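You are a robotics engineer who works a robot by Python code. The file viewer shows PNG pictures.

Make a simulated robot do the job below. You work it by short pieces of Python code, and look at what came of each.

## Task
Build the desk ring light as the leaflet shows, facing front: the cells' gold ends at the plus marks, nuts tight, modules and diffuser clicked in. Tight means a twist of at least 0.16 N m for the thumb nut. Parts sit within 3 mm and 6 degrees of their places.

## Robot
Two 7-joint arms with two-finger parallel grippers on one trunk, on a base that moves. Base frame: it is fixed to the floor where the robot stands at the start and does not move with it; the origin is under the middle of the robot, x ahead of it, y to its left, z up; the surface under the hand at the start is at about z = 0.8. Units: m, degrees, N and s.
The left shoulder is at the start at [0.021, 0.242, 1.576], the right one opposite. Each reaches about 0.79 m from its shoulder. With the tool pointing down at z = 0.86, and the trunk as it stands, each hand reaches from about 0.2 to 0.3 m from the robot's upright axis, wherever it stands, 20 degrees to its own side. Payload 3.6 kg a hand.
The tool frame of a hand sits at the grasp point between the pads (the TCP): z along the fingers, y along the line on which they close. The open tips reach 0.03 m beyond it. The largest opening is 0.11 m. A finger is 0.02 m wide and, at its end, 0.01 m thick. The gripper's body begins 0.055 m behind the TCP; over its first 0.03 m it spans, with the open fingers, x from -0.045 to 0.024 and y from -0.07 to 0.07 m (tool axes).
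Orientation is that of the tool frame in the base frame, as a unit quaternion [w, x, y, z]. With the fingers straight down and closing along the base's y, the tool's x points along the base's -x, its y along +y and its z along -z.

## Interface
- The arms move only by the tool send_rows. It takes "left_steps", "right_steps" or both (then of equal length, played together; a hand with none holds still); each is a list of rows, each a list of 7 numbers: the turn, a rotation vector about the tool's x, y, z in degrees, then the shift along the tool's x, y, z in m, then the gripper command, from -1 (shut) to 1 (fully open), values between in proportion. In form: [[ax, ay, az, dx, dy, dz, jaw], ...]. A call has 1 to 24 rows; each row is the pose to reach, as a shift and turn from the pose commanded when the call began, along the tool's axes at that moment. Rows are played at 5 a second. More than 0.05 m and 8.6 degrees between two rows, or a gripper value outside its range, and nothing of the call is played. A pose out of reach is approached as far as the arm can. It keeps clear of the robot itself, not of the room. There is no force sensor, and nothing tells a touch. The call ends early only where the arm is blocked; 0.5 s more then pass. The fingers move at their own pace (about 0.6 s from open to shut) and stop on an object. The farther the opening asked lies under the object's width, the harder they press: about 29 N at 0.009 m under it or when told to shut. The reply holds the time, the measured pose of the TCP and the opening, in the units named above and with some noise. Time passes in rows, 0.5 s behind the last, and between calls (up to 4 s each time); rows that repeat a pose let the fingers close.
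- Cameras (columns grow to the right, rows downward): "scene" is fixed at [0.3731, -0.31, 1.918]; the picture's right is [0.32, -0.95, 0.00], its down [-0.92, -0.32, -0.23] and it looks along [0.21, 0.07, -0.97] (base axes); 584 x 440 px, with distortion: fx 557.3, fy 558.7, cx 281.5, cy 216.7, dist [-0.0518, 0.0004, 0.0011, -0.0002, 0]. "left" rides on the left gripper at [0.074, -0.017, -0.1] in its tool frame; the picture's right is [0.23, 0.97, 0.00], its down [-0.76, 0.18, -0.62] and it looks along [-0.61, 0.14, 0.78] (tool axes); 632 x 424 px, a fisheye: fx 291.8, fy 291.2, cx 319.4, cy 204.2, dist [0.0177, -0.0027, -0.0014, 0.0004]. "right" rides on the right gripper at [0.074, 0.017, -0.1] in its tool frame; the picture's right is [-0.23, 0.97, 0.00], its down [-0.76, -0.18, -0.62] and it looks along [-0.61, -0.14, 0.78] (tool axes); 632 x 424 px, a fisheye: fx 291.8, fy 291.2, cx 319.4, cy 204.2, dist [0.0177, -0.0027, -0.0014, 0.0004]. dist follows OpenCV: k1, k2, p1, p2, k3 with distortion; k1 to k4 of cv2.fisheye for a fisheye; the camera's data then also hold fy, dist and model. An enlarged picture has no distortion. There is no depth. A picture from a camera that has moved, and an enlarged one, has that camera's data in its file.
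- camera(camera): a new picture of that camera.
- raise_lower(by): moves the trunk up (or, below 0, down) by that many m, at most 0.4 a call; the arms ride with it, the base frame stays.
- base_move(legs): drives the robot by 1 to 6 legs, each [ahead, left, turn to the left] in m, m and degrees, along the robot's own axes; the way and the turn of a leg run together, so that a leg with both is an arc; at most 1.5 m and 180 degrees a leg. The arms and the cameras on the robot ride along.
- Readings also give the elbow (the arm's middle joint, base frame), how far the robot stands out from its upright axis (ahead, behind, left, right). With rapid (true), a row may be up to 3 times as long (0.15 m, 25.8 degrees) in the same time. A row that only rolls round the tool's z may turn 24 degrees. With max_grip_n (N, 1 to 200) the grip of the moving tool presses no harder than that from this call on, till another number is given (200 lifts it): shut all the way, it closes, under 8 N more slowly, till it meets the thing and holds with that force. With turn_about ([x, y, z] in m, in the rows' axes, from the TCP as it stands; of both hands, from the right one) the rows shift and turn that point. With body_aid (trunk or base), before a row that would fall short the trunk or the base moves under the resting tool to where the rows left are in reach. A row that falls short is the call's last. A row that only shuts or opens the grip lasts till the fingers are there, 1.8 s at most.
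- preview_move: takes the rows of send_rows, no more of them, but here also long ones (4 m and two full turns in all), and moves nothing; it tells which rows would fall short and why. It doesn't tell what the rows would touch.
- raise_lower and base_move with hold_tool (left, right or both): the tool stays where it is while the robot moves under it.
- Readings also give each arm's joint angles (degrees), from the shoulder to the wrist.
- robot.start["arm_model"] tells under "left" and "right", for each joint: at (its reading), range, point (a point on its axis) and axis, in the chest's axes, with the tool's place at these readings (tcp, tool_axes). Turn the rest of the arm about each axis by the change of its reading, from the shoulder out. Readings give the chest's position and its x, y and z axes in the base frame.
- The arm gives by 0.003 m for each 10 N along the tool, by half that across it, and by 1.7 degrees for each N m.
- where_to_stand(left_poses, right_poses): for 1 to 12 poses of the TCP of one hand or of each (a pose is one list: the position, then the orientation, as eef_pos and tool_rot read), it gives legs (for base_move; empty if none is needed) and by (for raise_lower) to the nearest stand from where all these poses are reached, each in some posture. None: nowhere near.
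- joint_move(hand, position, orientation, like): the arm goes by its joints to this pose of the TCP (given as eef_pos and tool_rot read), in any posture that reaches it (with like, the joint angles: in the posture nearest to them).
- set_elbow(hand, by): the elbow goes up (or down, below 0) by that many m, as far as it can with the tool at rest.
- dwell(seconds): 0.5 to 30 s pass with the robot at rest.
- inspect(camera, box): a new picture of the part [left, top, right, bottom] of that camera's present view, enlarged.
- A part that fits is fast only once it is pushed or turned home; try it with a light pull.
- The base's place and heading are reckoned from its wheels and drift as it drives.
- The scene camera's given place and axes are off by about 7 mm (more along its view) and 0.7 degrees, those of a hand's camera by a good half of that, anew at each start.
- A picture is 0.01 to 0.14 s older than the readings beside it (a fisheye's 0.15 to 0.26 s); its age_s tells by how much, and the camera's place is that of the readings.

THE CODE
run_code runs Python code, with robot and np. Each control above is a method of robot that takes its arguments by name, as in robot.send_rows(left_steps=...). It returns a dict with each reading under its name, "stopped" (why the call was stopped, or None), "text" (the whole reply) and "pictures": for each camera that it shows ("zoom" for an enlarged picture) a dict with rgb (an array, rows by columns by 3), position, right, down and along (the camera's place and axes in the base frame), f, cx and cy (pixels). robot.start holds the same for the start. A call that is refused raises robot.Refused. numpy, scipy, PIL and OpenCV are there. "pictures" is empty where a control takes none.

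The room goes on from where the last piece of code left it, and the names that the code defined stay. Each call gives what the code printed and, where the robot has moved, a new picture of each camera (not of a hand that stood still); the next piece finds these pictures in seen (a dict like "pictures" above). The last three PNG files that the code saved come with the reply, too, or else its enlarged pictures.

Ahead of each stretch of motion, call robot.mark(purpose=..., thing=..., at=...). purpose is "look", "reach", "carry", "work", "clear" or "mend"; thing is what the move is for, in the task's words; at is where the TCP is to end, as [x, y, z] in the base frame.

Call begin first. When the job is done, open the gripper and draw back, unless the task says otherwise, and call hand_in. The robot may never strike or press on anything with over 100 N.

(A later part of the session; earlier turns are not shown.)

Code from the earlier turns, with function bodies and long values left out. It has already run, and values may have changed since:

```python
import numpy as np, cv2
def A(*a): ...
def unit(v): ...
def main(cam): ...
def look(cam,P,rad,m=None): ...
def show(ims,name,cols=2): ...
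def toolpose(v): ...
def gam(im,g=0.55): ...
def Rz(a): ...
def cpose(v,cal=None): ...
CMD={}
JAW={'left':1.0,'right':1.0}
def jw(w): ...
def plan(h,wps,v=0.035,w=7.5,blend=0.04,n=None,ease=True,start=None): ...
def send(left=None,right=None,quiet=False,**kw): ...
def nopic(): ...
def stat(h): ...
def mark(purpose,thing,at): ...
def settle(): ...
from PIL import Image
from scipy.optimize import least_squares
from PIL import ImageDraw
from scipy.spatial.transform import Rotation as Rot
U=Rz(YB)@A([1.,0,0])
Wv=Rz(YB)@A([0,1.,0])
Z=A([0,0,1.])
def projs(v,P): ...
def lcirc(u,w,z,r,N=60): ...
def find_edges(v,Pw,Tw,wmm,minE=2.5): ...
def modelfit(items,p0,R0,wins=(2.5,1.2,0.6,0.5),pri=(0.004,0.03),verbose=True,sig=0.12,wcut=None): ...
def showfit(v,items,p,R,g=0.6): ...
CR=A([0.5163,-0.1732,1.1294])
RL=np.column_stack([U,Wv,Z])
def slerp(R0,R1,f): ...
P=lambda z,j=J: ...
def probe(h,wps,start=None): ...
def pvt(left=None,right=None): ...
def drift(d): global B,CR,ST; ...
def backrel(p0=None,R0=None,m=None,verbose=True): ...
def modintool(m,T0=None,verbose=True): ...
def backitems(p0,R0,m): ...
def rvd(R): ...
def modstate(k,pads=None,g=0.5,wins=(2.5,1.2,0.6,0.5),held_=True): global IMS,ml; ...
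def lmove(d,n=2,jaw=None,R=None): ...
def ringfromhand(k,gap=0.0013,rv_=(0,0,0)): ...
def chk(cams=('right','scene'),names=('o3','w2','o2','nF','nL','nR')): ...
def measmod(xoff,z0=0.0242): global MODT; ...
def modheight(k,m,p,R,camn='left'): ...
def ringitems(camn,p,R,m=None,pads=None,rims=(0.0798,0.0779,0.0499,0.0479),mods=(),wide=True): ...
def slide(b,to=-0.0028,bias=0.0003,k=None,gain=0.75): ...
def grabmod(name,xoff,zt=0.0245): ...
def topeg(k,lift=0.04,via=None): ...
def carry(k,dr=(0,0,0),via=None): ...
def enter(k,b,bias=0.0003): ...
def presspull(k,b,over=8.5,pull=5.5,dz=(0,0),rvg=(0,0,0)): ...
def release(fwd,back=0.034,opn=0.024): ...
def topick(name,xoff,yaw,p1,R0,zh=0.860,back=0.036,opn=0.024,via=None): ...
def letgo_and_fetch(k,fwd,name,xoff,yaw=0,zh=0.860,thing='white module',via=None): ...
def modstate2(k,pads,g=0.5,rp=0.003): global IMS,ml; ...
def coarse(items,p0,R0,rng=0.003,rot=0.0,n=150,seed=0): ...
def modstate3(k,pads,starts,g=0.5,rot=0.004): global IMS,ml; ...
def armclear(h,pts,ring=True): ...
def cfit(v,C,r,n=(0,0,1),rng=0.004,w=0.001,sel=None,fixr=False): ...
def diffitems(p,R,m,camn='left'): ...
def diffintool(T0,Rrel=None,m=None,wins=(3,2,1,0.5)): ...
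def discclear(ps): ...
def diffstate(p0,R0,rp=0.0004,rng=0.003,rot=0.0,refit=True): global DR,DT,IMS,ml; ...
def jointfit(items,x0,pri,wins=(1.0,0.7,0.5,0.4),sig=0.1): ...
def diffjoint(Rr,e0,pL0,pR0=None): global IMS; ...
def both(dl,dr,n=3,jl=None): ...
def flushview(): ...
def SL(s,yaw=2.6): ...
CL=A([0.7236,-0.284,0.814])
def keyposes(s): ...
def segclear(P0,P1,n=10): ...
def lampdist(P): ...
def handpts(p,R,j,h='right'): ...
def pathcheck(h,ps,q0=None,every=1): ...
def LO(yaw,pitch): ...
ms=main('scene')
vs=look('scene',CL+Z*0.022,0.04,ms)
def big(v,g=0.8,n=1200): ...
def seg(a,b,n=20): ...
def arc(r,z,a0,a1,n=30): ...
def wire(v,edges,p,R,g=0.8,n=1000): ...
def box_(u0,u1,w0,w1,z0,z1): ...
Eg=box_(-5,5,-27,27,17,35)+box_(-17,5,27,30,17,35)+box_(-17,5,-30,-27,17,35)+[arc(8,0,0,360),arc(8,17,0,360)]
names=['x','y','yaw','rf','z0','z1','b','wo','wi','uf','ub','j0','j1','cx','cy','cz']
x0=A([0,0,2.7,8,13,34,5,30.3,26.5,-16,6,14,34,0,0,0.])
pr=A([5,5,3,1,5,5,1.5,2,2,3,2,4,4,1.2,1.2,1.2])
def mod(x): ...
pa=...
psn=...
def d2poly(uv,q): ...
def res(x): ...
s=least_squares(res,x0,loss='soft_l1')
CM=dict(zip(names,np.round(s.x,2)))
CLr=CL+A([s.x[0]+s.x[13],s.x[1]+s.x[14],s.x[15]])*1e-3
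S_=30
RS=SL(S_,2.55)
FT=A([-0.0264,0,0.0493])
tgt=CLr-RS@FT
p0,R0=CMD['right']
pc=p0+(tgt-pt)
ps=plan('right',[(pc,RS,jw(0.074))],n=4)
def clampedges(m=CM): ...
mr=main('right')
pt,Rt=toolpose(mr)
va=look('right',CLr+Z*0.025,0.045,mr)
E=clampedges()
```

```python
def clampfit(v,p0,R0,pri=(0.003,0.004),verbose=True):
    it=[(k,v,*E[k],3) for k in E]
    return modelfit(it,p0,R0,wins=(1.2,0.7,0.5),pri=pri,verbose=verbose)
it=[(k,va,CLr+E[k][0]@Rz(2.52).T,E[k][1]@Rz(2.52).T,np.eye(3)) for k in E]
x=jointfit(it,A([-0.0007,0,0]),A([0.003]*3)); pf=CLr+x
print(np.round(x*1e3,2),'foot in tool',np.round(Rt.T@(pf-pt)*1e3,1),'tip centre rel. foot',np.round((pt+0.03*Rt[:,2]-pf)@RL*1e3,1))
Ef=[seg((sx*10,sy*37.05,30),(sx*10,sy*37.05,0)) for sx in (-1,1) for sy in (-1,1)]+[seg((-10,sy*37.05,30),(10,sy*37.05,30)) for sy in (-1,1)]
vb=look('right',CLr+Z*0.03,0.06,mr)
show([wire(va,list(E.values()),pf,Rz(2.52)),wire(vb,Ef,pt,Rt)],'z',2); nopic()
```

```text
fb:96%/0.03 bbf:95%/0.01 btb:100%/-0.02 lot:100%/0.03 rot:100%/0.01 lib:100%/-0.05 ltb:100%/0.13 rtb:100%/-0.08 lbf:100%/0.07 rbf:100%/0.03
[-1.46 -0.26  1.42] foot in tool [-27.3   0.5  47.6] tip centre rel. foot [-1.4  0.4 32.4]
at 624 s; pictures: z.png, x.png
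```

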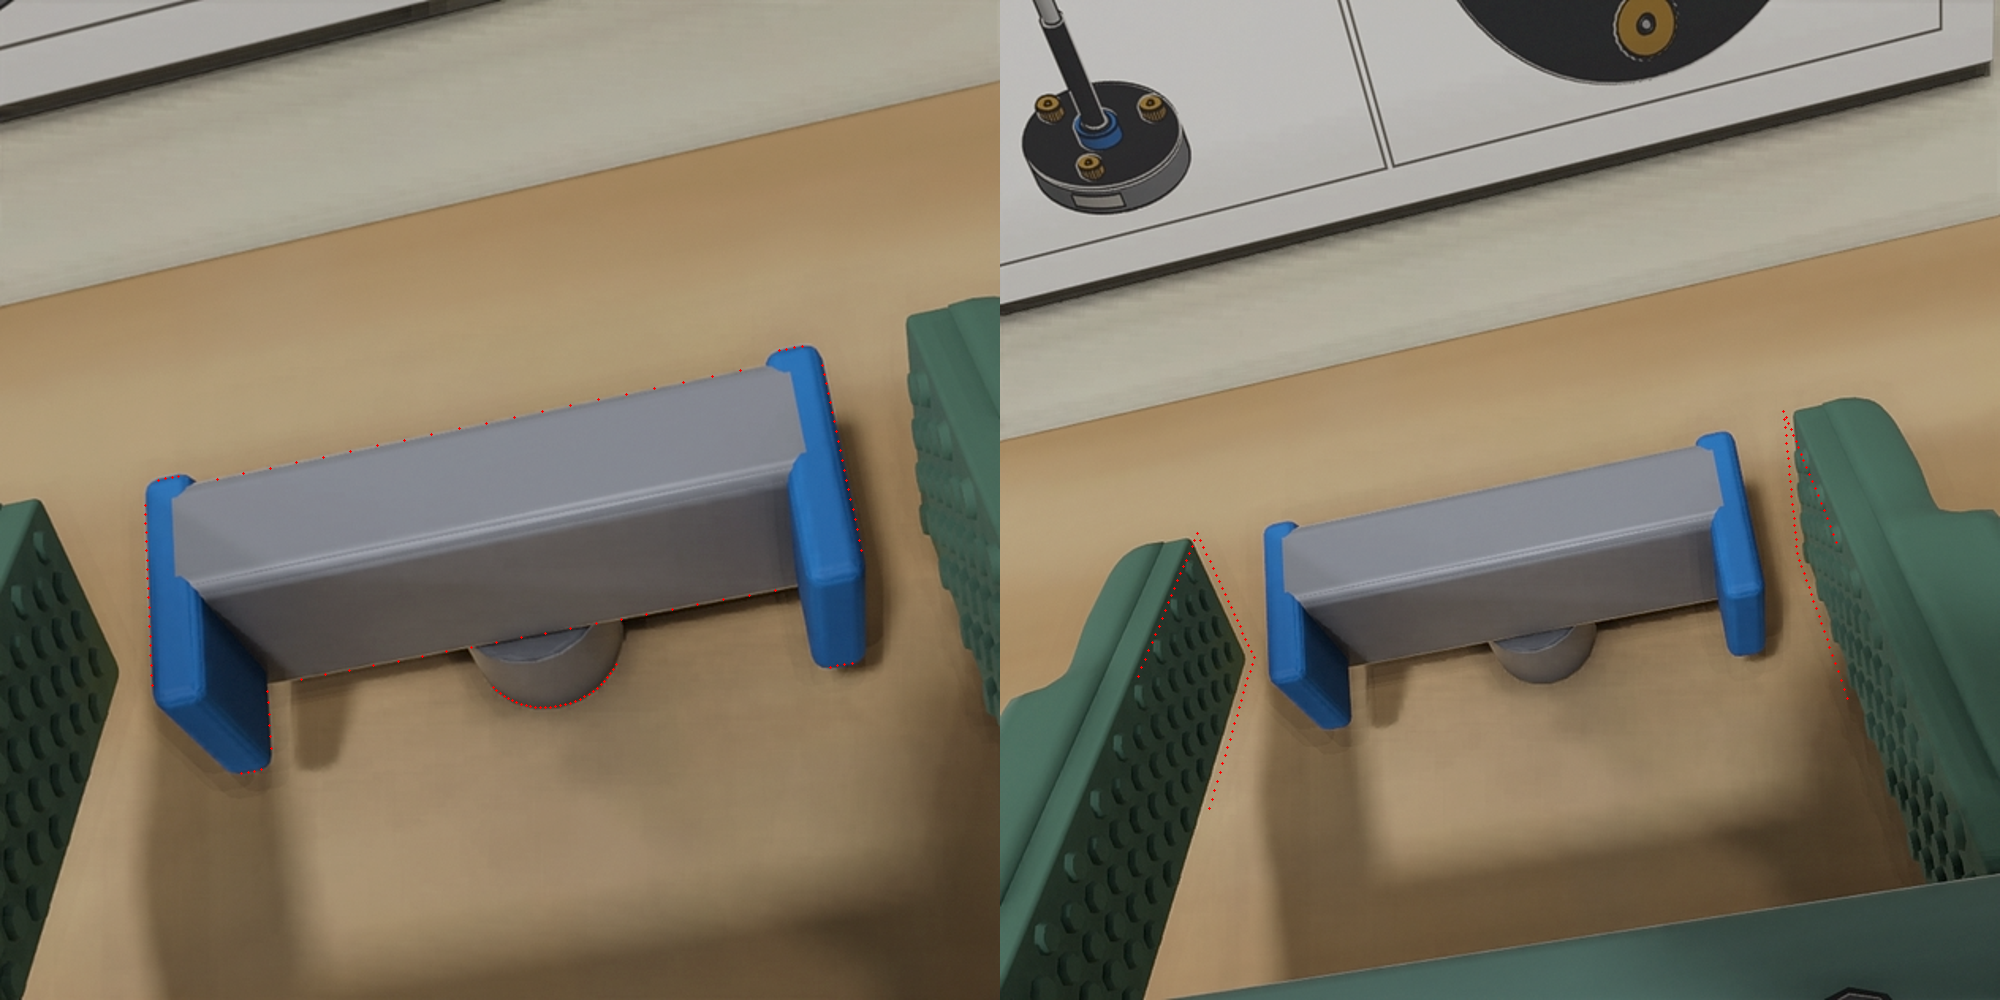

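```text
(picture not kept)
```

```python
p0,R0=CMD['right']; JC=jw(0.049)
mark('carry','phone clamp',[0.686,-0.293,0.878])
send(right=[(p0,R0,JC),(p0,R0,JC),(p0+A([-0.002,-0.002,0.008]),R0,JC),(p0+A([-0.008,-0.008,0.018]),R0,JC)]); settle(); stat('right')
FT0=Rt.T@(pf-pt); FR0=Rt.T@Rz(2.52)
mr=main('right'); pt,Rt=toolpose(mr); va=look('right',pt+Rt@FT0+Z*0.025,0.045,mr)
pc_,Rc_=clampfit(va,pt+Rt@FT0,Rt@FR0,pri=(0.001,0.02))
FT=Rt.T@(pc_-pt); FR=Rt.T@Rc_
print('foot in tool',np.round(FT*1e3,2),'change of turn (clamp axes)',np.round(np.degrees(Rot.from_matrix(FR0.T@FR).as_rotvec()),2))
show([wire(va,list(E.values()),pt+Rt@FT0,Rt@FR0),wire(va,list(E.values()),pc_,Rc_)],'z',2); nopic()
```

```text
right t 625.9 at [ 0.6887 -0.2935  0.878 ] err [-0.7 -1.7 -1.6] [0.09 0.41 0.02] open 0.0607 q [63.1, 8.6, -91.5, 46.0, 7.9, -40.4, -77.5] elb [0.3164, -0.4488, 1.1086]
right t 626.4 at [ 0.6886 -0.2935  0.878 ] err [-0.8 -1.7 -1.6] [0.1  0.38 0.02] open 0.0607 q [63.1, 8.6, -91.5, 45.9, 7.9, -40.4, -77.4] elb [0.3164, -0.4488, 1.1086]
fb:96%/-0.01 bbf:90%/-0.01 btb:100%/-0.03 lot:45%/0.04 rot:70%/0.00 lib:100%/-0.08 ltb:100%/0.12 rtb:100%/-0.08 lbf:100%/-0.03 rbf:100%/-0.02
foot in tool [-27.25   0.22  47.71] change of turn (clamp axes) [-0.13 -0.27 -0.33]
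at 626 s; pictures: scene, right, z.png, x.png
```

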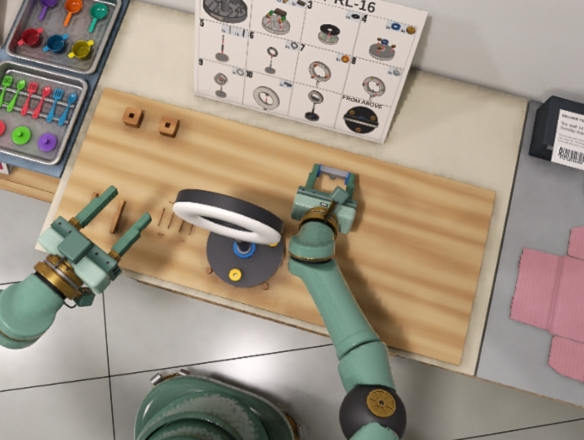

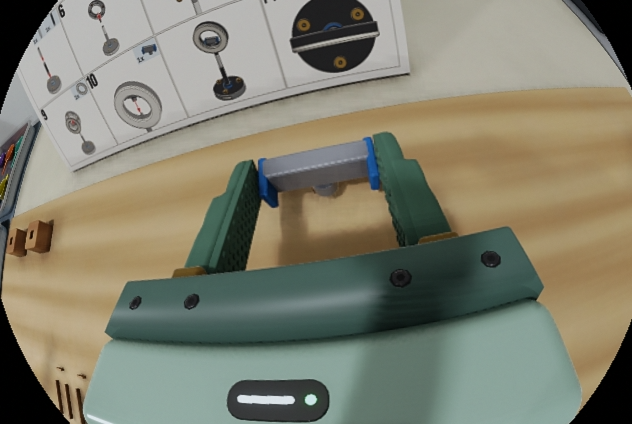

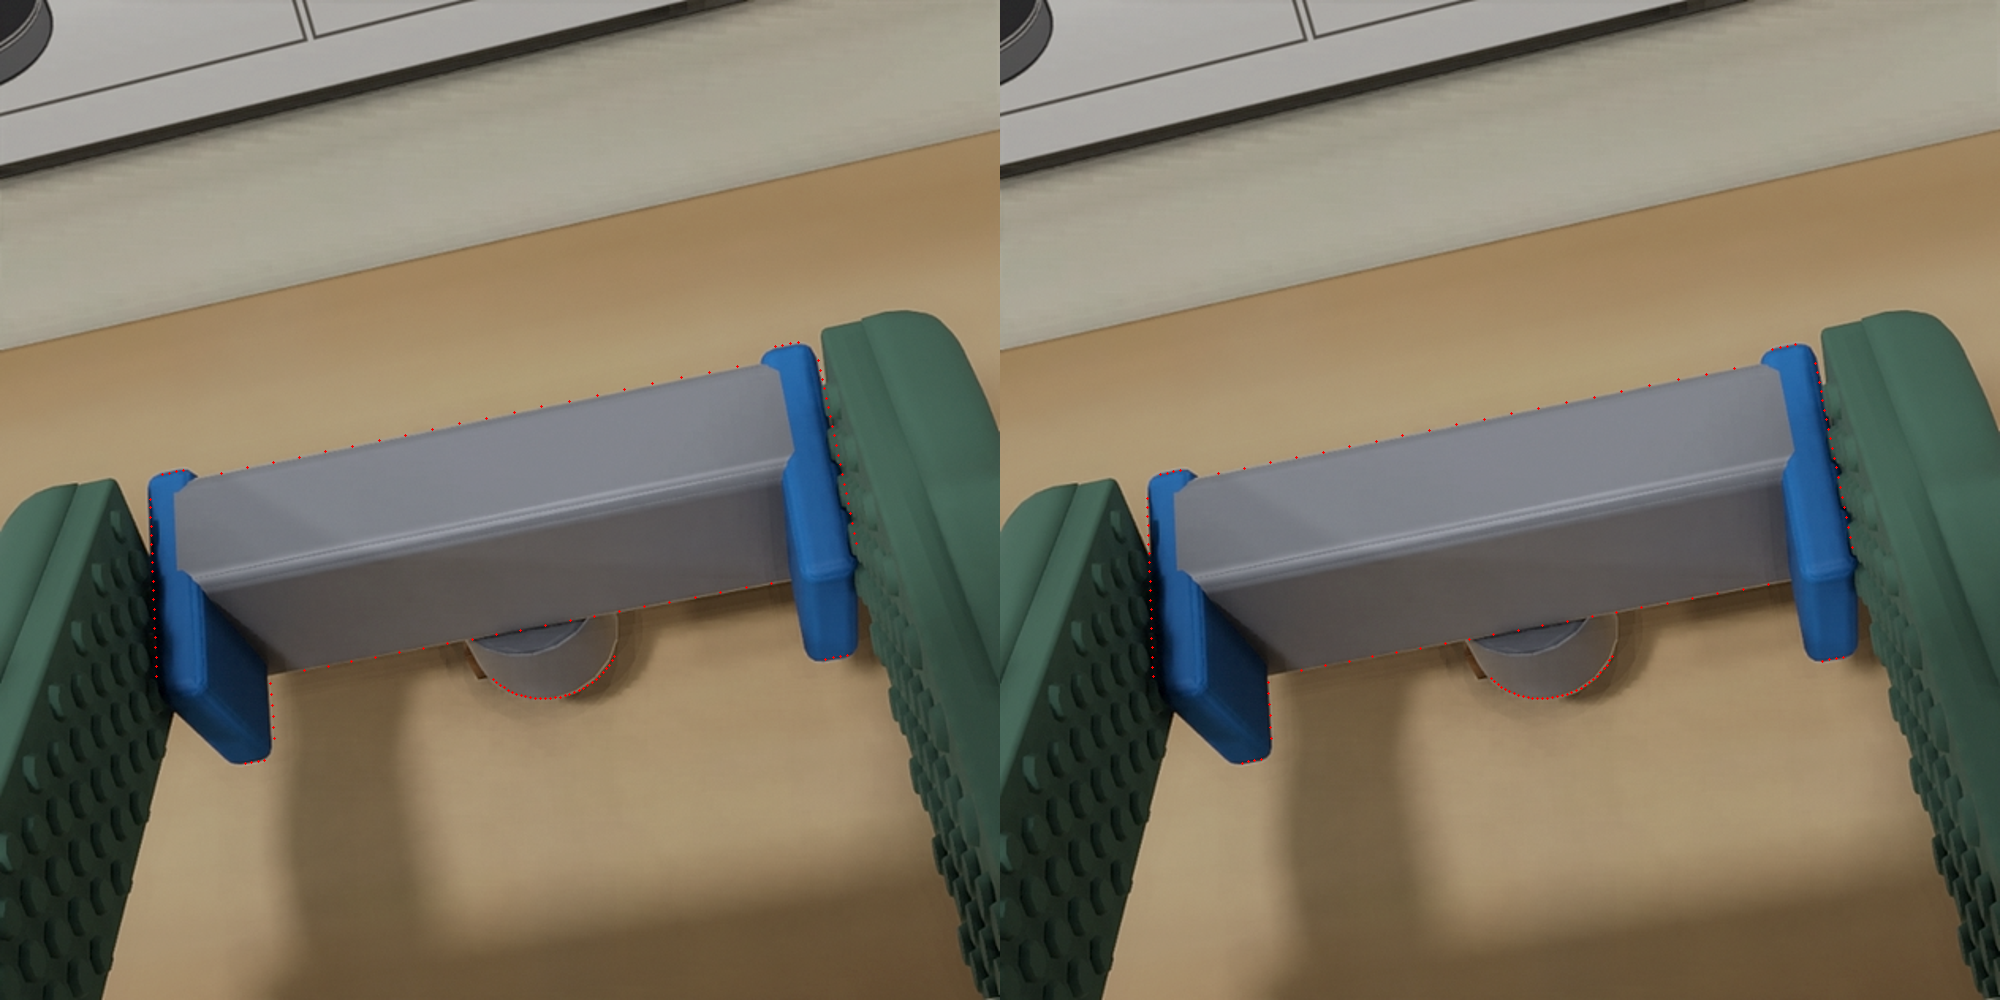

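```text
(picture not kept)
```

```python
Rfit=RL@FR.T
print('tool turn needed vs now',np.round(np.degrees(Rot.from_matrix(Rfit@Rt.T).as_rotvec()),2))
p0,R0=CMD['right']
Rcmd=Rfit@Rt.T@R0
Fpre=CR+RL@A([-0.035,0,-0.0325]); Ppre=Fpre-Rfit@FT+A([0.0,0.002,0.001])
ps=plan('right',[(A([0.645,-0.355,0.93]),R0,JC),(A([0.50,-0.375,1.06]),Rcmd,JC),(A([0.425,-0.29,1.125]),Rcmd,JC),(Ppre-U*0.012-Wv*0.02,Rcmd,JC),(Ppre,Rcmd,JC)],blend=0.04,v=0.036)
print(len(ps),Ppre); qfit=pathcheck('right',ps)
print('clamp',[round(lampdist(A([p+R@FT+R@FR@A([u_,w_,z_]) for u_ in (-0.016,0.008) for w_ in (-0.031,0,0.031) for z_ in (0.0,0.036)])).min()*1e3) for p,R,j in ps])
print(pvt(right=ps))
```

```text
tool turn needed vs now [0.15 0.28 0.41]
17 [ 0.4558 -0.1742  1.1457]
0 [ 0.684 -0.3    0.886] fing 86 body 36 wrist 112 fore 120 [63, 12, -91, 51, 8, -43, -77] [ 0.32 -0.47  1.11] 0.0
1 [ 0.668 -0.322  0.903] fing 100 body 53 wrist 123 fore 123 [63, 19, -90, 64, 11, -49, -77] [ 0.31 -0.51  1.12] 0.1
2 [ 0.65  -0.343  0.923] fing 118 body 71 wrist 130 fore 130 [64, 27, -89, 75, 14, -54, -77] [ 0.3  -0.55  1.12] 0.0
3 [ 0.629 -0.356  0.944] fing 131 body 81 wrist 135 fore 136 [64, 32, -88, 86, 17, -59, -77] [ 0.29 -0.58  1.13] 0.0
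4 [ 0.603 -0.361  0.967] fing 120 body 69 wrist 135 fore 142 [64, 37, -87, 96, 20, -66, -77] [ 0.28 -0.6   1.14] 0.0
5 [ 0.577 -0.364  0.991] fing 106 body 61 wrist 134 fore 154 [65, 41, -86, 105, 23, -72, -76] [ 0.27 -0.62  1.15] 0.0
6 [ 0.552 -0.368  1.014] fing 97 body 60 wrist 135 fore 171 [65, 45, -85, 113, 26, -78, -74] [ 0.26 -0.63  1.15] 0.0
7 [ 0.526 -0.371  1.037] fing 93 body 60 wrist 143 fore 191 [65, 48, -84, 121, 30, -84, -73] [ 0.25 -0.65  1.16] 0.0
8 [ 0.502 -0.367  1.058] fing 86 body 64 wrist 150 fore 209 [66, 49, -82, 128, 34, -91, -71] [ 0.25 -0.65  1.17] 0.0
9 [ 0.48  -0.352  1.077] fing 70 body 71 wrist 152 fore 220 [66, 47, -81, 133, 39, -100, -67] [ 0.25 -0.64  1.16] 0.0
10 [ 0.46  -0.329  1.095] fing 49 body 85 wrist 155 fore 230 [66, 43, -79, 137, 46, -112, -62] [ 0.27 -0.62  1.16] 0.0
11 [ 0.441 -0.306  1.112] fing 40 body 103 wrist 163 fore 242 [65, 37, -77, 140, 53, -125, -56] [ 0.29 -0.6   1.15] 0.1
12 [ 0.431 -0.279  1.125] fing 44 body 111 wrist 165 fore 246 [65, 30, -75, 139, 61, -137, -50] [ 0.3  -0.56  1.14] 0.0
13 [ 0.434 -0.248  1.134] fing 41 body 107 wrist 158 fore 239 [65, 22, -74, 135, 65, -144, -46] [ 0.32 -0.53  1.13] 0.0
14 [ 0.441 -0.214  1.141] fing 32 body 98 wrist 149 fore 224 [66, 15, -74, 129, 67, -147, -45] [ 0.33 -0.49  1.13] 0.0
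15 [ 0.45  -0.184  1.146] fing 21 body 87 wrist 138 fore 210 [68, 10, -75, 123, 66, -145, -45] [ 0.33 -0.46  1.14] 0.0
16 [ 0.456 -0.174  1.146] fing 18 body 81 wrist 132 fore 204 [69, 9, -75, 121, 65, -143, -47] [ 0.34 -0.45  1.15] 0.0
clamp [130, 129, 130, 129, 128, 133, 131, 117, 102, 79, 53, 39, 40, 36, 28, 17, 11]
every row is in reach
at 626 s; pictures: scene
```

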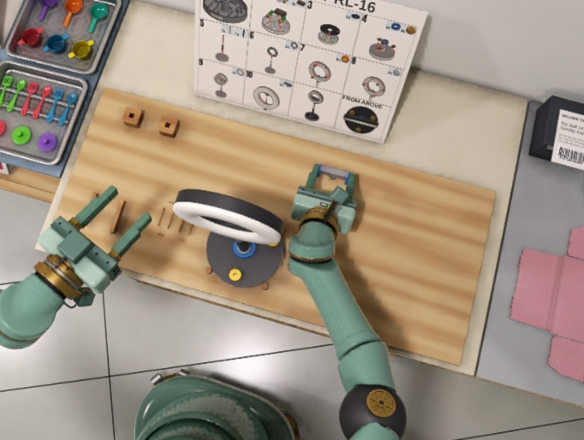

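```python
mark('carry','phone clamp',Ppre.tolist())
send(right=ps); settle(); stat('right')
mr=main('right'); ml=main('left'); pt,Rt=toolpose(mr); pf=pt+Rt@FT
print('foot in ring (nominal)',np.round((pf-CR)@RL*1e3,1))
va=look('right',CR+RL@A([-0.01,0,-0.02]),0.06,mr); vl=look('left',CR+RL@A([-0.02,0,-0.025]),0.035,ml)
show([big(va,0.6,1000),big(vl,0.6,1000)],'z',2); nopic()
```

```text
right t 630.3 at [ 0.4569 -0.174   1.1461] err [1.1 0.2 0.4] [ 0.19  0.33 -0.02] open 0.0607 q [71.3, 9.3, -76.0, 120.7, 66.5, -142.3, -45.3] elb [0.3387, -0.4555, 1.1565]
right t 630.8 at [ 0.4569 -0.1741  1.146 ] err [1.1 0.1 0.3] [ 0.2   0.34 -0.02] open 0.0607 q [71.3, 9.3, -76.0, 120.7, 66.5, -142.3, -45.3] elb [0.3387, -0.4555, 1.1565]
foot in ring (nominal) [-33.8   2.1 -31.1]
at 631 s; pictures: scene, right, z.png, x.png
```

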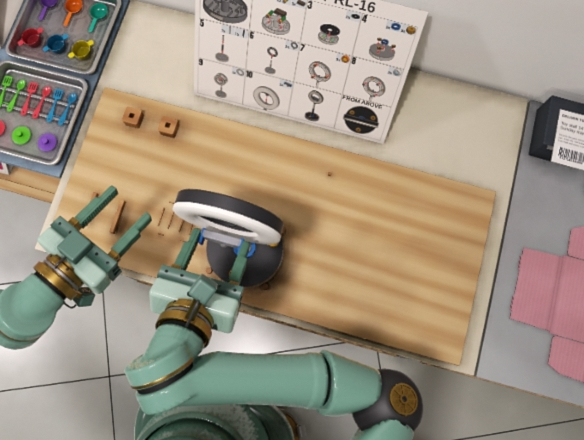

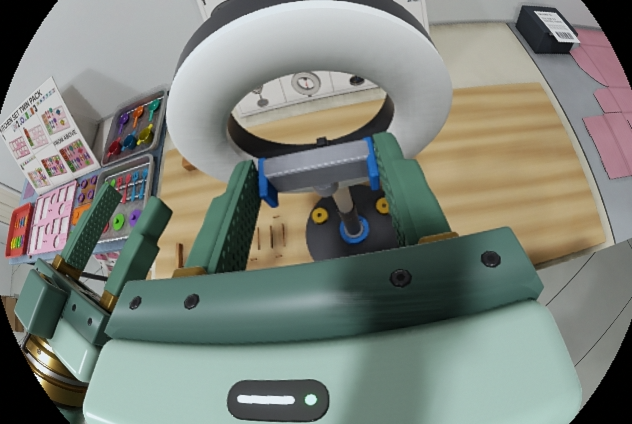

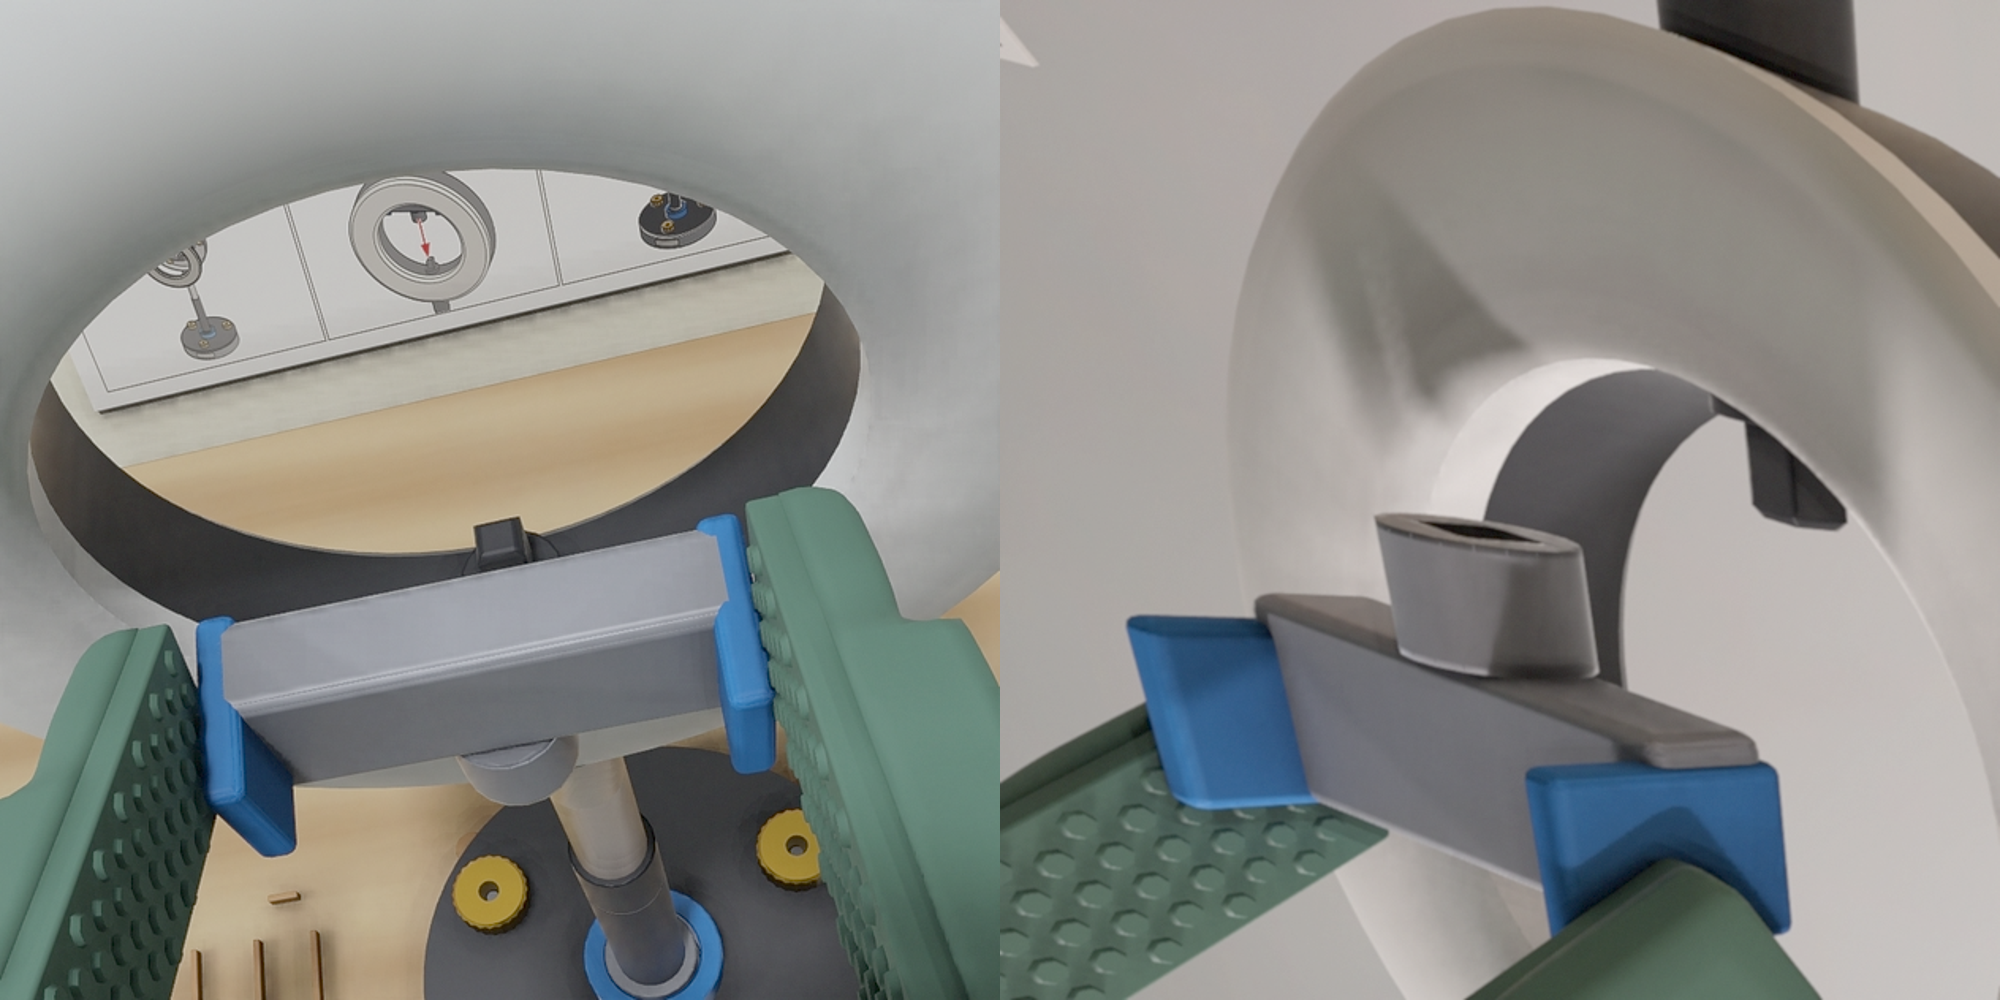

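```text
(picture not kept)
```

```python
def ringR(mr,p0,R0,pri=(0.004,0.03)):
    v=look('right',p0+R0@A([-0.003,0,-0.012]),0.062,mr); pt,Rt=toolpose(mr)
    def sel(c,f): s=f(c[0]); return c[0][s],c[1][s]
    it=[('back',v,*sel(lcirc(0.0099,0,0,0.0479,240),lambda L:(L[:,2]<0.005)&(np.abs(L[:,1])>0.011)),4),
        ('seam',v,*sel(lcirc(-0.0099,0,0,0.0479,240),lambda L:(L[:,2]<0.012)&(L[:,2]>-0.022)),4),
        ('front',v,*sel(lcirc(-0.0158,0,0,0.0479,240),lambda L:(L[:,2]>0.028)),4)]
    p,R=modelfit(it,p0,R0,wins=(3,1.5,0.8,0.5),pri=pri); return p,R,v,it
pR,RR,v,it=ringR(mr,CR+RL@A([0.001,0,-0.001]),RL)
print('ring by right',np.round((pR-CR)@RL*1e3,2),np.round(np.degrees(Rot.from_matrix(RL.T@RR).as_rotvec()),2))
vc=look('right',pf+Z*0.025,0.045,mr); pc_,Rc_=clampfit(vc,pf,Rt@FR,pri=(0.001,0.01))
print('foot in ring',np.round((pc_-pR)@RR*1e3,2),'clamp turn vs RL',np.round(np.degrees(Rot.from_matrix(RL.T@Rc_).as_rotvec()),2),np.round(Rt.T@(pc_-pt)*1e3,2))
def pegE(h=3.5,zt=-34,c=0.7):
    E_=[]
    for s_ in (-1,1):
        E_+=[seg((s_*(h-c),-h+c,zt),(s_*(h-c),h-c,zt),8),seg((-h+c,s_*(h-c),zt),(h-c,s_*(h-c),zt),8)]
        for t_ in (-1,1): E_.append(seg((s_*h,t_*h,zt-1.2),(s_*h,t_*h,zt-10.5),10))
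    return E_+[arc(8,-44.5,0,360,40)]
vp=look('right',pR+RR@A([0,0,-0.037]),0.014,mr); vq=look('left',pR+RR@A([-0.017,0,-0.033]),0.024,ml)
show([showfit(v,it,pR,RR) if False else wire(v,[(i[2],i[3]) for i in it],pR,RR,0.6),wire(vp,pegE(),pR,RR,0.45),wire(vq,pegE()+[(lcirc(0.01,0,0,0.048,200)),(lcirc(-0.01,0,0,0.048,200)),(lcirc(-0.016,0,0,0.048,200))],pR,RR,0.5),wire(vq,[arc(8.1,0,0,360,60),arc(8.1,12.2,0,360,60)]+box_(-4,4,-4,4,0,0.01),pc_,Rc_,0.5)],'z',2); nopic()
```

```text
back:57%/-0.02 seam:41%/0.20 front:82%/-0.01
ring by right [ 0.38  1.96 -1.7 ] [ 0.03  0.66 -0.14]
fb:96%/-0.00 bbf:75%/0.04 btb:100%/0.01 lot:30%/0.03 rot:70%/-0.01 lib:100%/0.04 ltb:100%/0.02 rtb:100%/-0.05 lbf:100%/-0.11 rbf:100%/0.15
foot in ring [-33.75   0.45 -30.4 ] clamp turn vs RL [0.73 0.65 0.25] [-27.7   -0.18  48.07]
at 631 s; pictures: z.png, x.png
```

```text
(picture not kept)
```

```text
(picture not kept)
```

```python
def genfit(fn,x0,pri,wins=(1.0,0.7,0.5,0.4),sig=0.1,xs=None,verbose=True):
    """fn(x) -> list of (name, view, world points, tangents); priors outside the robust loss"""
    x=A(x0 if xs is None else xs,float).copy()
    for wmm in wins:
        D=[]
        for i,(nm,v,P,T) in enumerate(fn(x)):
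            ok,uv,n,pxmm=find_edges(v,P,T,wmm)
            if ok.sum()>2: D.append((i,nm,ok,uv[ok],n[ok],pxmm[ok]))
        def res(x):
            M=fn(x); return [((projs(M[i][1],M[i][2][ok])-uv)*n).sum(1)/pxmm for i,nm,ok,uv,n,pxmm in D]
        def f(x):
            r=np.concatenate(res(x))/max(sig,wmm/6); return np.r_[np.sign(r)*np.sqrt(np.log1p(r*r)),(x-x0)/pri]
        s=least_squares(f,x,x_scale=pri,max_nfev=15); x=s.x
    if verbose: print(' '.join('%s:%d%%/%.2f'%(d[1],100*(np.abs(r_)<0.25).sum()/len(d[2]),np.median(r_)) for d,r_ in zip(D,res(x))))
    return x
def drawfit(M,v,g=0.5,n=966): return wire(v,[(P,None) for nm,v_,P,T in M if v_ is v],np.zeros(3),np.eye(3),g,n)
def sel(c,f): s=f(c[0]); return c[0][s],c[1][s]
RV=lambda d:Rot.from_rotvec(d,degrees=True).as_matrix()
pf0=pt+Rt@FT; Rc0=Rt@FR
# x: ring t(mm) rot(deg), clamp t rot, left offset, peg half, peg top, seat z, foot r, foot h
X0=A([0,0,0,0,0,0, 0,0,0,0,0,0, 0,0,0, 3.5,-33.5,-44,8,12.2]); PR=A([4,4,4,1,1,3, 0.6,0.4,0.6,0.4,0.7,0.4, 3,3,3, 0.3,1,1,0.2,1.0])
def frames(x): return CR+RL@x[:3]*1e-3,RL@RV(x[3:6]),pf0+RL@x[6:9]*1e-3,RL@RV(x[9:12])@RL.T@Rc0,RL@x[12:15]*1e-3
def silh(v,p,R,r,z0,z1):
    c=R.T@(cpose(v)[0]-p)*1e3; a=np.arctan2(c[1],c[0]); b=np.arccos(r/np.hypot(c[0],c[1]))
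    return [seg((r*np.cos(a+s*b),r*np.sin(a+s*b),z0),(r*np.cos(a+s*b),r*np.sin(a+s*b),z1),10) for s in (-1,1)],np.degrees(a)
def manual(x):
    pr_,Rr,pc,Rc,oL=frames(x); h,zt,zs,rf,hf=x[15:]; c=0.9
    seam=lcirc(-0.01,0,0,0.048,200)[0]; back=lcirc(0.0098,0,0,0.048,200)[0]; S=lambda a,b:seg(a,b,6)[0]
    sl,a=silh(vq,pc+oL,Rc,rf,0,12); y=966
    o=[(vq,pr_+oL,Rr,seam[seam[:,1]<0.002],[(328,1541),(345,1475),(380,1415),(420,1375),(470,1345),(520,1330),(570,1326)],(0,y)),
       (vq,pr_+oL,Rr,back[back[:,1]<0.002],[(532,1780),(527,1700),(533,1610),(550,1530),(580,1470),(620,1425),(665,1396)],(0,y)),
       (vq,pr_+oL,Rr,S((-h,-h,-46),(-h,-h,-30)),[(703,1406),(714,1518)],(0,y)),(vq,pr_+oL,Rr,S((h,h,-46),(h,h,-30)),[(848,1535)],(0,y)),
       (vq,pr_+oL,Rr,S((-h+c,-h,zt),(-h+c,h,zt)),[(729,1541),(773,1552)],(0,y)),(vq,pr_+oL,Rr,S((-h,h-c,zt),(h,h-c,zt)),[(780,1553),(836,1557)],(0,y)),
       (vq,pr_+oL,Rr,arc(8,zs,a-100,a+100)[0],[(660,1391),(700,1402)],(0,y)),
       (vq,pc+oL,Rc,arc(rf-0.4,0,a+90,a+270)[0],[(215,1532),(270,1537),(330,1547),(400,1561)],(0,y)),
       (vq,pc+oL,Rc,arc(rf-0.1,hf,a-90,a+90)[0],[(245,1746),(300,1759),(335,1765),(400,1769),(470,1768)],(0,y)),
       (vp,pr_,Rr,S((h-c/2,-h,zt-c/2),(h-c/2,h,zt-c/2)),[(1380,397),(1490,375)],(966,0)),(vp,pr_,Rr,S((-h+c,-h,zt),(-h+c,h,zt)),[(1397,475),(1478,457)],(966,0)),
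       (vp,pr_,Rr,S((-h,h,zt-c),(h,h,zt-c)),[(1372,405),(1383,490)],(966,0)),
       (v,pr_,Rr,back[back[:,2]<0.02],[(100,470),(160,545),(260,598),(400,622),(600,583),(700,520),(765,445),(787,385)],(0,0)),
       (v,pr_,Rr,seam[seam[:,2]<0.02],[(78,520),(100,590),(160,650),(220,683),(790,545),(815,490),(821,440)],(0,0))]
    out=[]
    P2=[[(176,1548),(209,1724)],[(470,1595),(492,1755)]]
    ul=[projs(vq,pc+oL+s_[0]@Rc.T).mean(0)[0] for s_ in sl]; order=np.argsort(ul)
    for k_,qs in zip(order,P2): o.append((vq,pc+oL,Rc,sl[k_][0],qs,(0,y)))
    for vv,p_,R_,Pl,qs,of in o:
        k=966/vv['rgb'].shape[1]; uv=(projs(vv,p_+Pl@R_.T)+0.5)*k-0.5
        out+=[d2poly(uv,A(q)-A(of))/2.0 for q in qs]
    return np.r_[out,(x-X0)/PR]
s=least_squares(manual,X0,loss='soft_l1',x_scale=PR); xm=s.x; print(np.round(xm,2),np.round(s.fun.std(),2))
def rel(x):
    pr_,Rr,pc,Rc,oL=frames(x); return np.round((pc-pr_)@Rr*1e3,2),np.round(np.degrees(Rot.from_matrix(Rr.T@Rc).as_rotvec()),2)
print(rel(xm))
def autoM(x):
    pr_,Rr,pc,Rc,oL=frames(x); h,zt,zs,rf,hf=x[15:]; c=0.9; M=[]
    def add(nm,vv,p_,R_,e_): M.append((nm,vv,p_+e_[0]@R_.T,e_[1]@R_.T))
    seam=lcirc(-0.01,0,0,0.048,200); back=lcirc(0.0098,0,0,0.048,200)
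    add('Rback',v,pr_,Rr,sel(back,lambda L:(L[:,2]<0.003)&(np.abs(L[:,1])>0.011))); add('Rseam',v,pr_,Rr,sel(seam,lambda L:(L[:,2]<0.012)&(L[:,2]>-0.018)))
    add('Rpb',vp,pr_,Rr,seg((h-c/2,-2.5,zt-c/2),(h-c/2,2.5,zt-c/2),10)); add('Rpl',vp,pr_,Rr,seg((0.5,h,zt-c),(3,h,zt-c),6))
    add('Lseam',vq,pr_+oL,Rr,sel(seam,lambda L:(L[:,2]<-0.036)&(L[:,1]<0.0))); add('Lback',vq,pr_+oL,Rr,sel(back,lambda L:(L[:,2]<-0.025)&(L[:,1]<-0.018)))
    add('Lp1',vq,pr_+oL,Rr,seg((-h,-h,-42.5),(-h,-h,-35.5),12)); add('Lpt1',vq,pr_+oL,Rr,seg((-h+c,-2,zt),(-h+c,2,zt),6)); add('Lpt2',vq,pr_+oL,Rr,seg((-2,h-c,zt),(2,h-c,zt),6))
    sl,a=silh(vq,pc+oL,Rc,rf,1.5,10.5)
    add('Lf1',vq,pc+oL,Rc,sl[0]); add('Lf2',vq,pc+oL,Rc,sl[1]); add('Lfb',vq,pc+oL,Rc,arc(rf-0.4,0,a+110,a+250,20))
    for k in ('fb','bbf','btb','lib','ltb','rtb','lbf','rbf'): add(k,vc,pc,Rc,E[k])
    return M
xa=genfit(autoM,X0,PR,wins=(0.7,0.5,0.4),xs=xm); print(np.round(xa,2)); print(rel(xa))
M=autoM(xa); show([drawfit(M,v,0.6),drawfit(M,vp,0.45),drawfit(M,vq),drawfit(M,vc,0.7)],'z',2); nopic()
```

```text
[  0.23   2.88  -0.72  -1.34   0.08  -2.05  -1.76  -0.1    1.69   0.07  -0.53   0.     4.62  -4.27   0.76   3.31 -32.41 -43.71   8.04  13.29] 1.5
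(array([-35.69,  -1.47, -28.81]), array([ 1.53, -0.65,  2.  ]))
Traceback (most recent call last):
  File "code264", line 65, in <module>
    xa=genfit(autoM,X0,PR,wins=(0.7,0.5,0.4),xs=xm); print(np.round(xa,2)); print(rel(xa))
  File "code264", line 3, in genfit
    x=A(x0 if xs is None else xs,float).copy()
      ~^^^^^^^^^^^^^^^^^^^^^^^^^^^^^^^^
ValueError: setting an array element with a sequence. The requested array has an inhomogeneous shape after 1 dimensions. The detected shape was (2,) + inhomogeneous part.
at 631 s; pictures: none, as the robot has not moved
```

```python
def genfit(fn,x0,pri,wins=(1.0,0.7,0.5,0.4),sig=0.1,xs=None,verbose=True):
    """fn(x) -> list of (name, view, world points, tangents); priors outside the robust loss"""
    x=np.array(x0 if xs is None else xs,float)
    for wmm in wins:
        D=[]
        for i,(nm,v,P,T) in enumerate(fn(x)):
            ok,uv,n,pxmm=find_edges(v,P,T,wmm)
            if ok.sum()>2: D.append((i,nm,ok,uv[ok],n[ok],pxmm[ok]))
        def res(x):
            M=fn(x); return [((projs(M[i][1],M[i][2][ok])-uv)*n).sum(1)/pxmm for i,nm,ok,uv,n,pxmm in D]
        def f(x):
            r=np.concatenate(res(x))/max(sig,wmm/6); return np.r_[np.sign(r)*np.sqrt(np.log1p(r*r)),(x-x0)/pri]
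        s=least_squares(f,x,x_scale=pri,max_nfev=15); x=s.x
    if verbose: print(' '.join('%s:%d%%/%.2f'%(d[1],100*(np.abs(r_)<0.25).sum()/len(d[2]),np.median(r_)) for d,r_ in zip(D,res(x))))
    return x
print(np.round(s.fun,1))
xa=genfit(autoM,X0,PR,wins=(0.7,0.5,0.4),xs=xm); print(np.round(xa,2)); print(rel(xa))
M=autoM(xa); show([drawfit(M,v,0.6),drawfit(M,vp,0.45),drawfit(M,vq),drawfit(M,vc,0.7)],'z',2); nopic()
```

```text
[-3.7 -0.9 -0.2 -0.3 -0.3 -0.5 -0.8  0.7  0.4  0.9  3.3  3.6  2.5  0.2  1.1  0.   2.7 -0.2  0.1  0.4  0.7 -0.2  0.2  0.9  0.4 -0.6 -1.  -0.1  0.3  0.7 -0.3
 -0.3 -0.5 -0.8  0.4 -1.   0.  -2.1  1.8  5.2  4.9  3.7  1.5 -0.1  0.4 -0.3 -0.1 -0.3  1.6  2.2 -1.9  0.1  2.5  0.2 -0.2  0.   0.1  0.1  0.7 -0.2 -1.3  0.1
 -0.7 -2.9 -0.2  2.8  0.2 -0.8  0.   1.5 -1.4  0.3 -0.6  1.1  0.3  0.2  1.1]
Rback:43%/-0.01 Rseam:33%/-0.11 Rpb:100%/0.07 Rpl:83%/0.03 Lseam:50%/0.12 Lback:80%/-0.00 Lp1:100%/-0.02 Lpt1:100%/-0.02 Lpt2:100%/-0.00 Lf1:100%/0.01 Lf2:80%/-0.00 Lfb:100%/-0.01 fb:83%/0.01 bbf:70%/0.12 btb:85%/0.01 lib:100%/0.03 rtb:100%/0.05 rbf:75%/-0.04
[  1.6    2.74  -1.02  -0.85   1.33  -2.47  -0.57   0.     0.78   0.44   0.22   0.31   0.81  -0.06   0.8    3.35 -32.95 -44.     7.92  12.2 ]
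(array([-35.21,  -1.72, -30.18]), array([ 1.4 , -1.14,  2.75]))
at 631 s; pictures: z.png, x.png
```

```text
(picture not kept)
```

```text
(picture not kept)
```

```python
def ringman(x):
    pr_,Rr=CR+RL@x[:3]*1e-3,RL@RV(x[3:6]); ub,uf=x[6:8]
    seam=lcirc(-0.01,0,0,0.048,300)[0]; back=lcirc(ub*1e-3,0,0,0.048,300)[0]; fr=lcirc(uf*1e-3,0,0,0.048,300)[0]
    o=[(back,[(100,470),(160,545),(260,598),(400,622),(600,583),(700,520),(765,445),(787,385)]),(seam,[(78,520),(100,590),(160,650),(220,683),(790,545),(815,490),(821,440)]),(fr,[(100,463),(200,350),(350,292),(500,277),(650,295),(780,370)])]
    out=[]
    for Pl,qs in o:
        k=966/v['rgb'].shape[1]; uv=(projs(v,pr_+Pl@Rr.T)+0.5)*k-0.5; out+=[d2poly(uv,A(q))/2.0 for q in qs]
    return np.r_[out,(x-A([0,0,0,0,0,0,10,-16]))/A([4,4,4,0.3,1,3,3,3])]
s=least_squares(ringman,A([0,0,0,0,0,0,10,-16.])); print(np.round(s.x,2),np.round(s.fun,1))
vw=look('right',CR+RL@A([-0.003,0,0.0]),0.075,mr)
ms=main('scene'); vs=look('scene',CR+Z*0.03,0.095,ms); vlw=look('left',CR,0.085,ml)
def ringauto(x):
    pr_,Rr=CR+RL@x[:3]*1e-3,RL@RV(x[3:6]); ub,uf=x[6:8]*1e-3; M=[]
    def add(nm,vv,p_,R_,e_): M.append((nm,vv,p_+e_[0]@R_.T,e_[1]@R_.T))
    add('back',v,pr_,Rr,sel(lcirc(ub,0,0,0.048,240),lambda L:(L[:,2]<-0.004)&(np.abs(L[:,1])>0.011)))
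    add('seam',v,pr_,Rr,sel(lcirc(-0.01,0,0,0.048,240),lambda L:(L[:,2]<0.02)&(L[:,2]>-0.018)))
    add('front',v,pr_,Rr,sel(lcirc(uf,0,0,0.048,240),lambda L:(L[:,2]>0.034)))
    return M
x=genfit(ringauto,A([0,0,0,0,0,0,10,-16.]),A([4,4,4,0.3,1,3,3,3]),xs=s.x); print(np.round(x,2))
pr_,Rr=CR+RL@x[:3]*1e-3,RL@RV(x[3:6])
Cs=[lcirc(u_,0,0,r_,200) for u_,r_ in ((0.01,0.08),(-0.01,0.08),(-0.016,0.08),(-0.016,0.048),(-0.01,0.048),(0.01,0.048))]
show([drawfit(ringauto(x),v,0.6),wire(vp,pegE(),pr_,Rr,0.45,966),wire(vs,Cs,pr_,Rr,0.6,966),wire(vlw,Cs,pr_,Rr,0.5,966)],'z',2); nopic()
```

```text
[  0.84   2.37  -2.38  -0.    -0.38   0.05   8.8  -14.16] [-0.3  0.3 -0.4 -0.3  0.1 -0.2  0.8  0.2  0.   0.9  0.2  0.1 -1.  -0.4  0.5 -2.1  2.2  0.2 -1.4  0.3 -0.1  0.2  0.6 -0.6 -0.  -0.4  0.  -0.4  0.6]
back:98%/0.00 seam:85%/-0.00 front:86%/0.01
[  1.27   2.34  -2.13   0.    -0.98   0.12   7.84 -14.6 ]
at 631 s; pictures: z.png, x.png
```

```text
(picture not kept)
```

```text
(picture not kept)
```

```python
X0=A([1,2.3,-2,0,-0.3,0, 0,0,0,0,0,0, 0,0,0, 3.5,-33.8,-44.5,8,12.2, 8.2,-14.6]); PR=A([3,3,3,0.5,0.7,2, 0.6,0.4,0.6,0.4,0.7,0.4, 3,3,3, 0.2,1,1,0.2,1.0, 1,1])
def autoM(x):
    pr_,Rr,pc,Rc,oL=frames(x); h,zt,zs,rf,hf=x[15:20]; ub,uf=x[20:22]*1e-3; c=0.9; M=[]
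    def add(nm,vv,p_,R_,e_): M.append((nm,vv,p_+e_[0]@R_.T,e_[1]@R_.T))
    seam=lcirc(-0.01,0,0,0.048,200); back=lcirc(ub,0,0,0.048,200)
    add('Rback',v,pr_,Rr,sel(back,lambda L:(L[:,2]<-0.004)&(np.abs(L[:,1])>0.011))); add('Rseam',v,pr_,Rr,sel(seam,lambda L:(L[:,2]<0.02)&(L[:,2]>-0.018)))
    add('Rfront',v,pr_,Rr,sel(lcirc(uf,0,0,0.048,240),lambda L:(L[:,2]>0.034)))
    add('Rpb',vp,pr_,Rr,seg((h-c,-2.3,zt),(h-c,2.3,zt),10)); add('Rpl',vp,pr_,Rr,seg((0.5,h,zt-c),(3,h,zt-c),6)); add('Rpr',vp,pr_,Rr,seg((h,-h,zt-1.2),(h,-h,zt-3.5),6))
    add('Lseam',vq,pr_+oL,Rr,sel(seam,lambda L:(L[:,2]<-0.031)&(L[:,1]<-0.008))); add('Lback',vq,pr_+oL,Rr,sel(back,lambda L:(L[:,2]<-0.022)&(L[:,1]<-0.02)))
    add('Lp1',vq,pr_+oL,Rr,seg((-h,-h,-42.5),(-h,-h,-35.5),12)); add('Lpt1',vq,pr_+oL,Rr,seg((-h+c,-2,zt),(-h+c,2,zt),6)); add('Lpt2',vq,pr_+oL,Rr,seg((-2,h-c,zt),(2,h-c,zt),6))
    add('Lp2',vq,pr_+oL,Rr,seg((h,h,zt-1.0),(h,h,zt-1.6),3))
    sl,a=silh(vq,pc+oL,Rc,rf,1.5,10.5)
    add('Lf1',vq,pc+oL,Rc,sl[0]); add('Lf2',vq,pc+oL,Rc,sl[1]); add('Lfb',vq,pc+oL,Rc,arc(rf-0.4,0,a+110,a+250,20))
    for k in ('fb','bbf','btb','lib','ltb','rtb','lbf','rbf'): add(k,vc,pc,Rc,E[k])
    return M
xs=X0.copy(); xs[:6]=x[:6]; xs[20:]=x[6:]; xs[6:9]=[-0.3,0,0.4]; xs[12:15]=[0.3,0,1.4]
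xa=genfit(autoM,X0,PR,wins=(1.5,1.0,0.7,0.5,0.4),xs=xs); print(np.round(xa,2)); print(rel(xa))
M=autoM(xa); show([drawfit(M,v,0.6),drawfit(M,vp,0.45),drawfit(M,vq),drawfit(M,vc,0.7)],'z',2); nopic()
```

```text
Rback:98%/-0.01 Rseam:84%/-0.00 Rfront:91%/0.01 Rpb:100%/-0.03 Rpl:83%/-0.01 Rpr:66%/-0.03 Lseam:100%/0.01 Lback:90%/-0.03 Lp1:100%/0.01 Lpt1:100%/0.03 Lpt2:100%/-0.00 Lf1:100%/0.02 Lf2:90%/0.00 Lfb:100%/-0.01 fb:96%/0.01 bbf:75%/0.06 btb:100%/-0.00 lib:100%/0.05 ltb:100%/0.03 rtb:100%/-0.02 lbf:100%/-0.05 rbf:100%/0.09
[  1.27   2.3   -1.88  -0.14  -0.62   0.17  -0.11   0.28  -0.18   0.52   0.56   0.23   1.36  -2.06   2.08   3.4  -33.07 -44.5    8.    12.2    7.92 -15.25]
(array([-35.48,   0.26, -29.05]), array([0.77, 1.14, 0.01]))
at 631 s; pictures: z.png, x.png
```

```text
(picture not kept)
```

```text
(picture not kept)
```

```python
pr_,Rr,pc,Rc,oL=frames(xa); FT=Rt.T@(pc-pt); FR=Rt.T@Rc; RING2=(pr_.copy(),Rr.copy()); PLring=pr_+oL; GEO=xa[15:].copy()
cl0=cpose(ml)
def measure(guess=None,show_=True,wins=(1.5,1.0,0.7,0.5,0.4)):
    global v,vp,vq,vc,pf0,Rc0,IMS,XL,mr,ml
    mr=main('right'); ml=main('left'); pt,Rt=toolpose(mr); pf0=pt+Rt@FT; Rc0=Rt@FR
    pr_,Rr=RING2
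    if guess is not None: pr_=pf0-Rr@(A(guess)*1e-3)
    v=look('right',pr_+RL@A([-0.003,0,-0.012]),0.062,mr); vc=look('right',pf0+Z*0.025,0.045,mr); vp=look('right',pr_+RL@A([0,0,-0.037]),0.02,mr); vq=look('left',PLring+RL@A([-0.008,0,-0.033]),0.02,ml)
    x0=np.r_[(pr_-CR)@RL*1e3,np.degrees(Rot.from_matrix(RL.T@Rr).as_rotvec()),np.zeros(6),(PLring-pr_)@RL*1e3,GEO]
    pri=A([2,2,2,0.3,0.3,0.6, 0.1,0.1,0.1,0.15,0.3,0.15, 2,2,2]+[0.02]*7)
    cr=cpose(mr)[0]; cl=cpose(ml)[0]; _,_,pc,Rc,oL=frames(x0)
    def hidden(P,c,pc):
        # rays against the clamp's box and the fingers
        S=c+(P-c)[:,None,:]*np.linspace(0.55,0.985,60)[None,:,None]; L=(S-pc)@Rc*1e3; T=(S-(pt+pc-pf0))@Rt*1e3
        bar=(np.abs(L[...,0])<7)&(np.abs(L[...,1])<32)&(L[...,2]>11)&(L[...,2]<37); jaw=(L[...,0]>-17.5)&(L[...,0]<7.5)&(np.abs(np.abs(L[...,1])-28.5)<3.5)&(L[...,2]>15)&(L[...,2]<37)
        ft=(np.hypot(L[...,0],L[...,1])<8.7)&(L[...,2]>-0.5)&(L[...,2]<13); fi=(np.abs(T[...,0])<11)&(np.abs(T[...,1])>29)&(np.abs(T[...,1])<np.where(T[...,2]>1,42,46))&(T[...,2]<31)&(T[...,2]>-55)
        return (bar|jaw|ft|fi).any(1)
    keep=[]
    for nm,vv,P,T in autoM(x0):
        if nm[0]=='R': k=~hidden(P,cr,pc)
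        elif nm[0]=='L' and nm[1]!='f': k=~hidden(P,cl,pc+oL)
        else: k=np.ones(len(P),bool)
        keep.append(k)
    fn=lambda x:[(nm,vv,P[k],T[k]) for (nm,vv,P,T),k in zip(autoM(x),keep) if k.sum()>2]
    x=genfit(fn,x0,pri,wins=wins); XL=x
    print('foot in ring',*rel(x),'ring by right',np.round(x[:6],2),'ring by left',np.round(x[:3]+x[12:15],2),'clamp slip',np.round(x[6:12],2))
    M=fn(x); IMS=[drawfit(M,v,0.6),drawfit(M,vq)]
    return rel(x)[0]
def rmove(d,n=2,drot=(0,0,0),jaw=None):
    p0,R0=CMD['right']; J=JAW['right'] if jaw is None else jaw; Q=RL@RV(drot)@RL.T; f0=p0+R0@FT
    ps=[]
    for k in range(n):
        a=(k+1)/n; R=slerp(R0,Q@R0,a); ps.append((f0+RL@(A(d)*1e-3)*a-R@FT,R,J))
    send(right=ps,quiet=True); settle(); stat('right')
mark('carry','phone clamp',(CR+RL@A([-0.0,0,-0.044])-Rt@FT).tolist())
rmove((21,-0.25,-1.7),4,drot=(-0.4,-0.6,0))
e=measure((-14.5,0,-31)); show(IMS,'z',2); nopic()
```

```text
right t 632.4 at [ 0.4771 -0.1746  1.1442] err [ 0.8 -1.4  0.5] [ 0.36  0.5  -0.04] open 0.0607 q [73.4, 10.5, -77.6, 117.3, 61.7, -134.1, -50.4] elb [0.3422, -0.4654, 1.1649]
Rback:82%/0.01 Rseam:70%/-0.02 Rfront:86%/-0.00 Lseam:100%/-0.01 Lback:77%/0.02 Lp1:100%/-0.00 Lpt1:100%/-0.01 Lpt2:100%/0.02 Lf1:100%/0.02 Lf2:100%/-0.01 Lfb:85%/-0.01 fb:80%/-0.01 bbf:90%/0.01 btb:100%/-0.03 lib:100%/-0.00 ltb:100%/0.11 rtb:100%/-0.14 lbf:100%/0.02 rbf:100%/-0.02
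foot in ring [-14.84  -1.24 -32.5 ] [ 0.47  0.23 -0.04] ring by right [ 1.26  2.05 -0.2  -0.05 -0.55  0.23] ring by left [2.58 0.2  0.21] clamp slip [ 0.06 -0.09  0.06  0.03 -0.39  0.02]
at 632 s; pictures: scene, right, z.png, x.png
```

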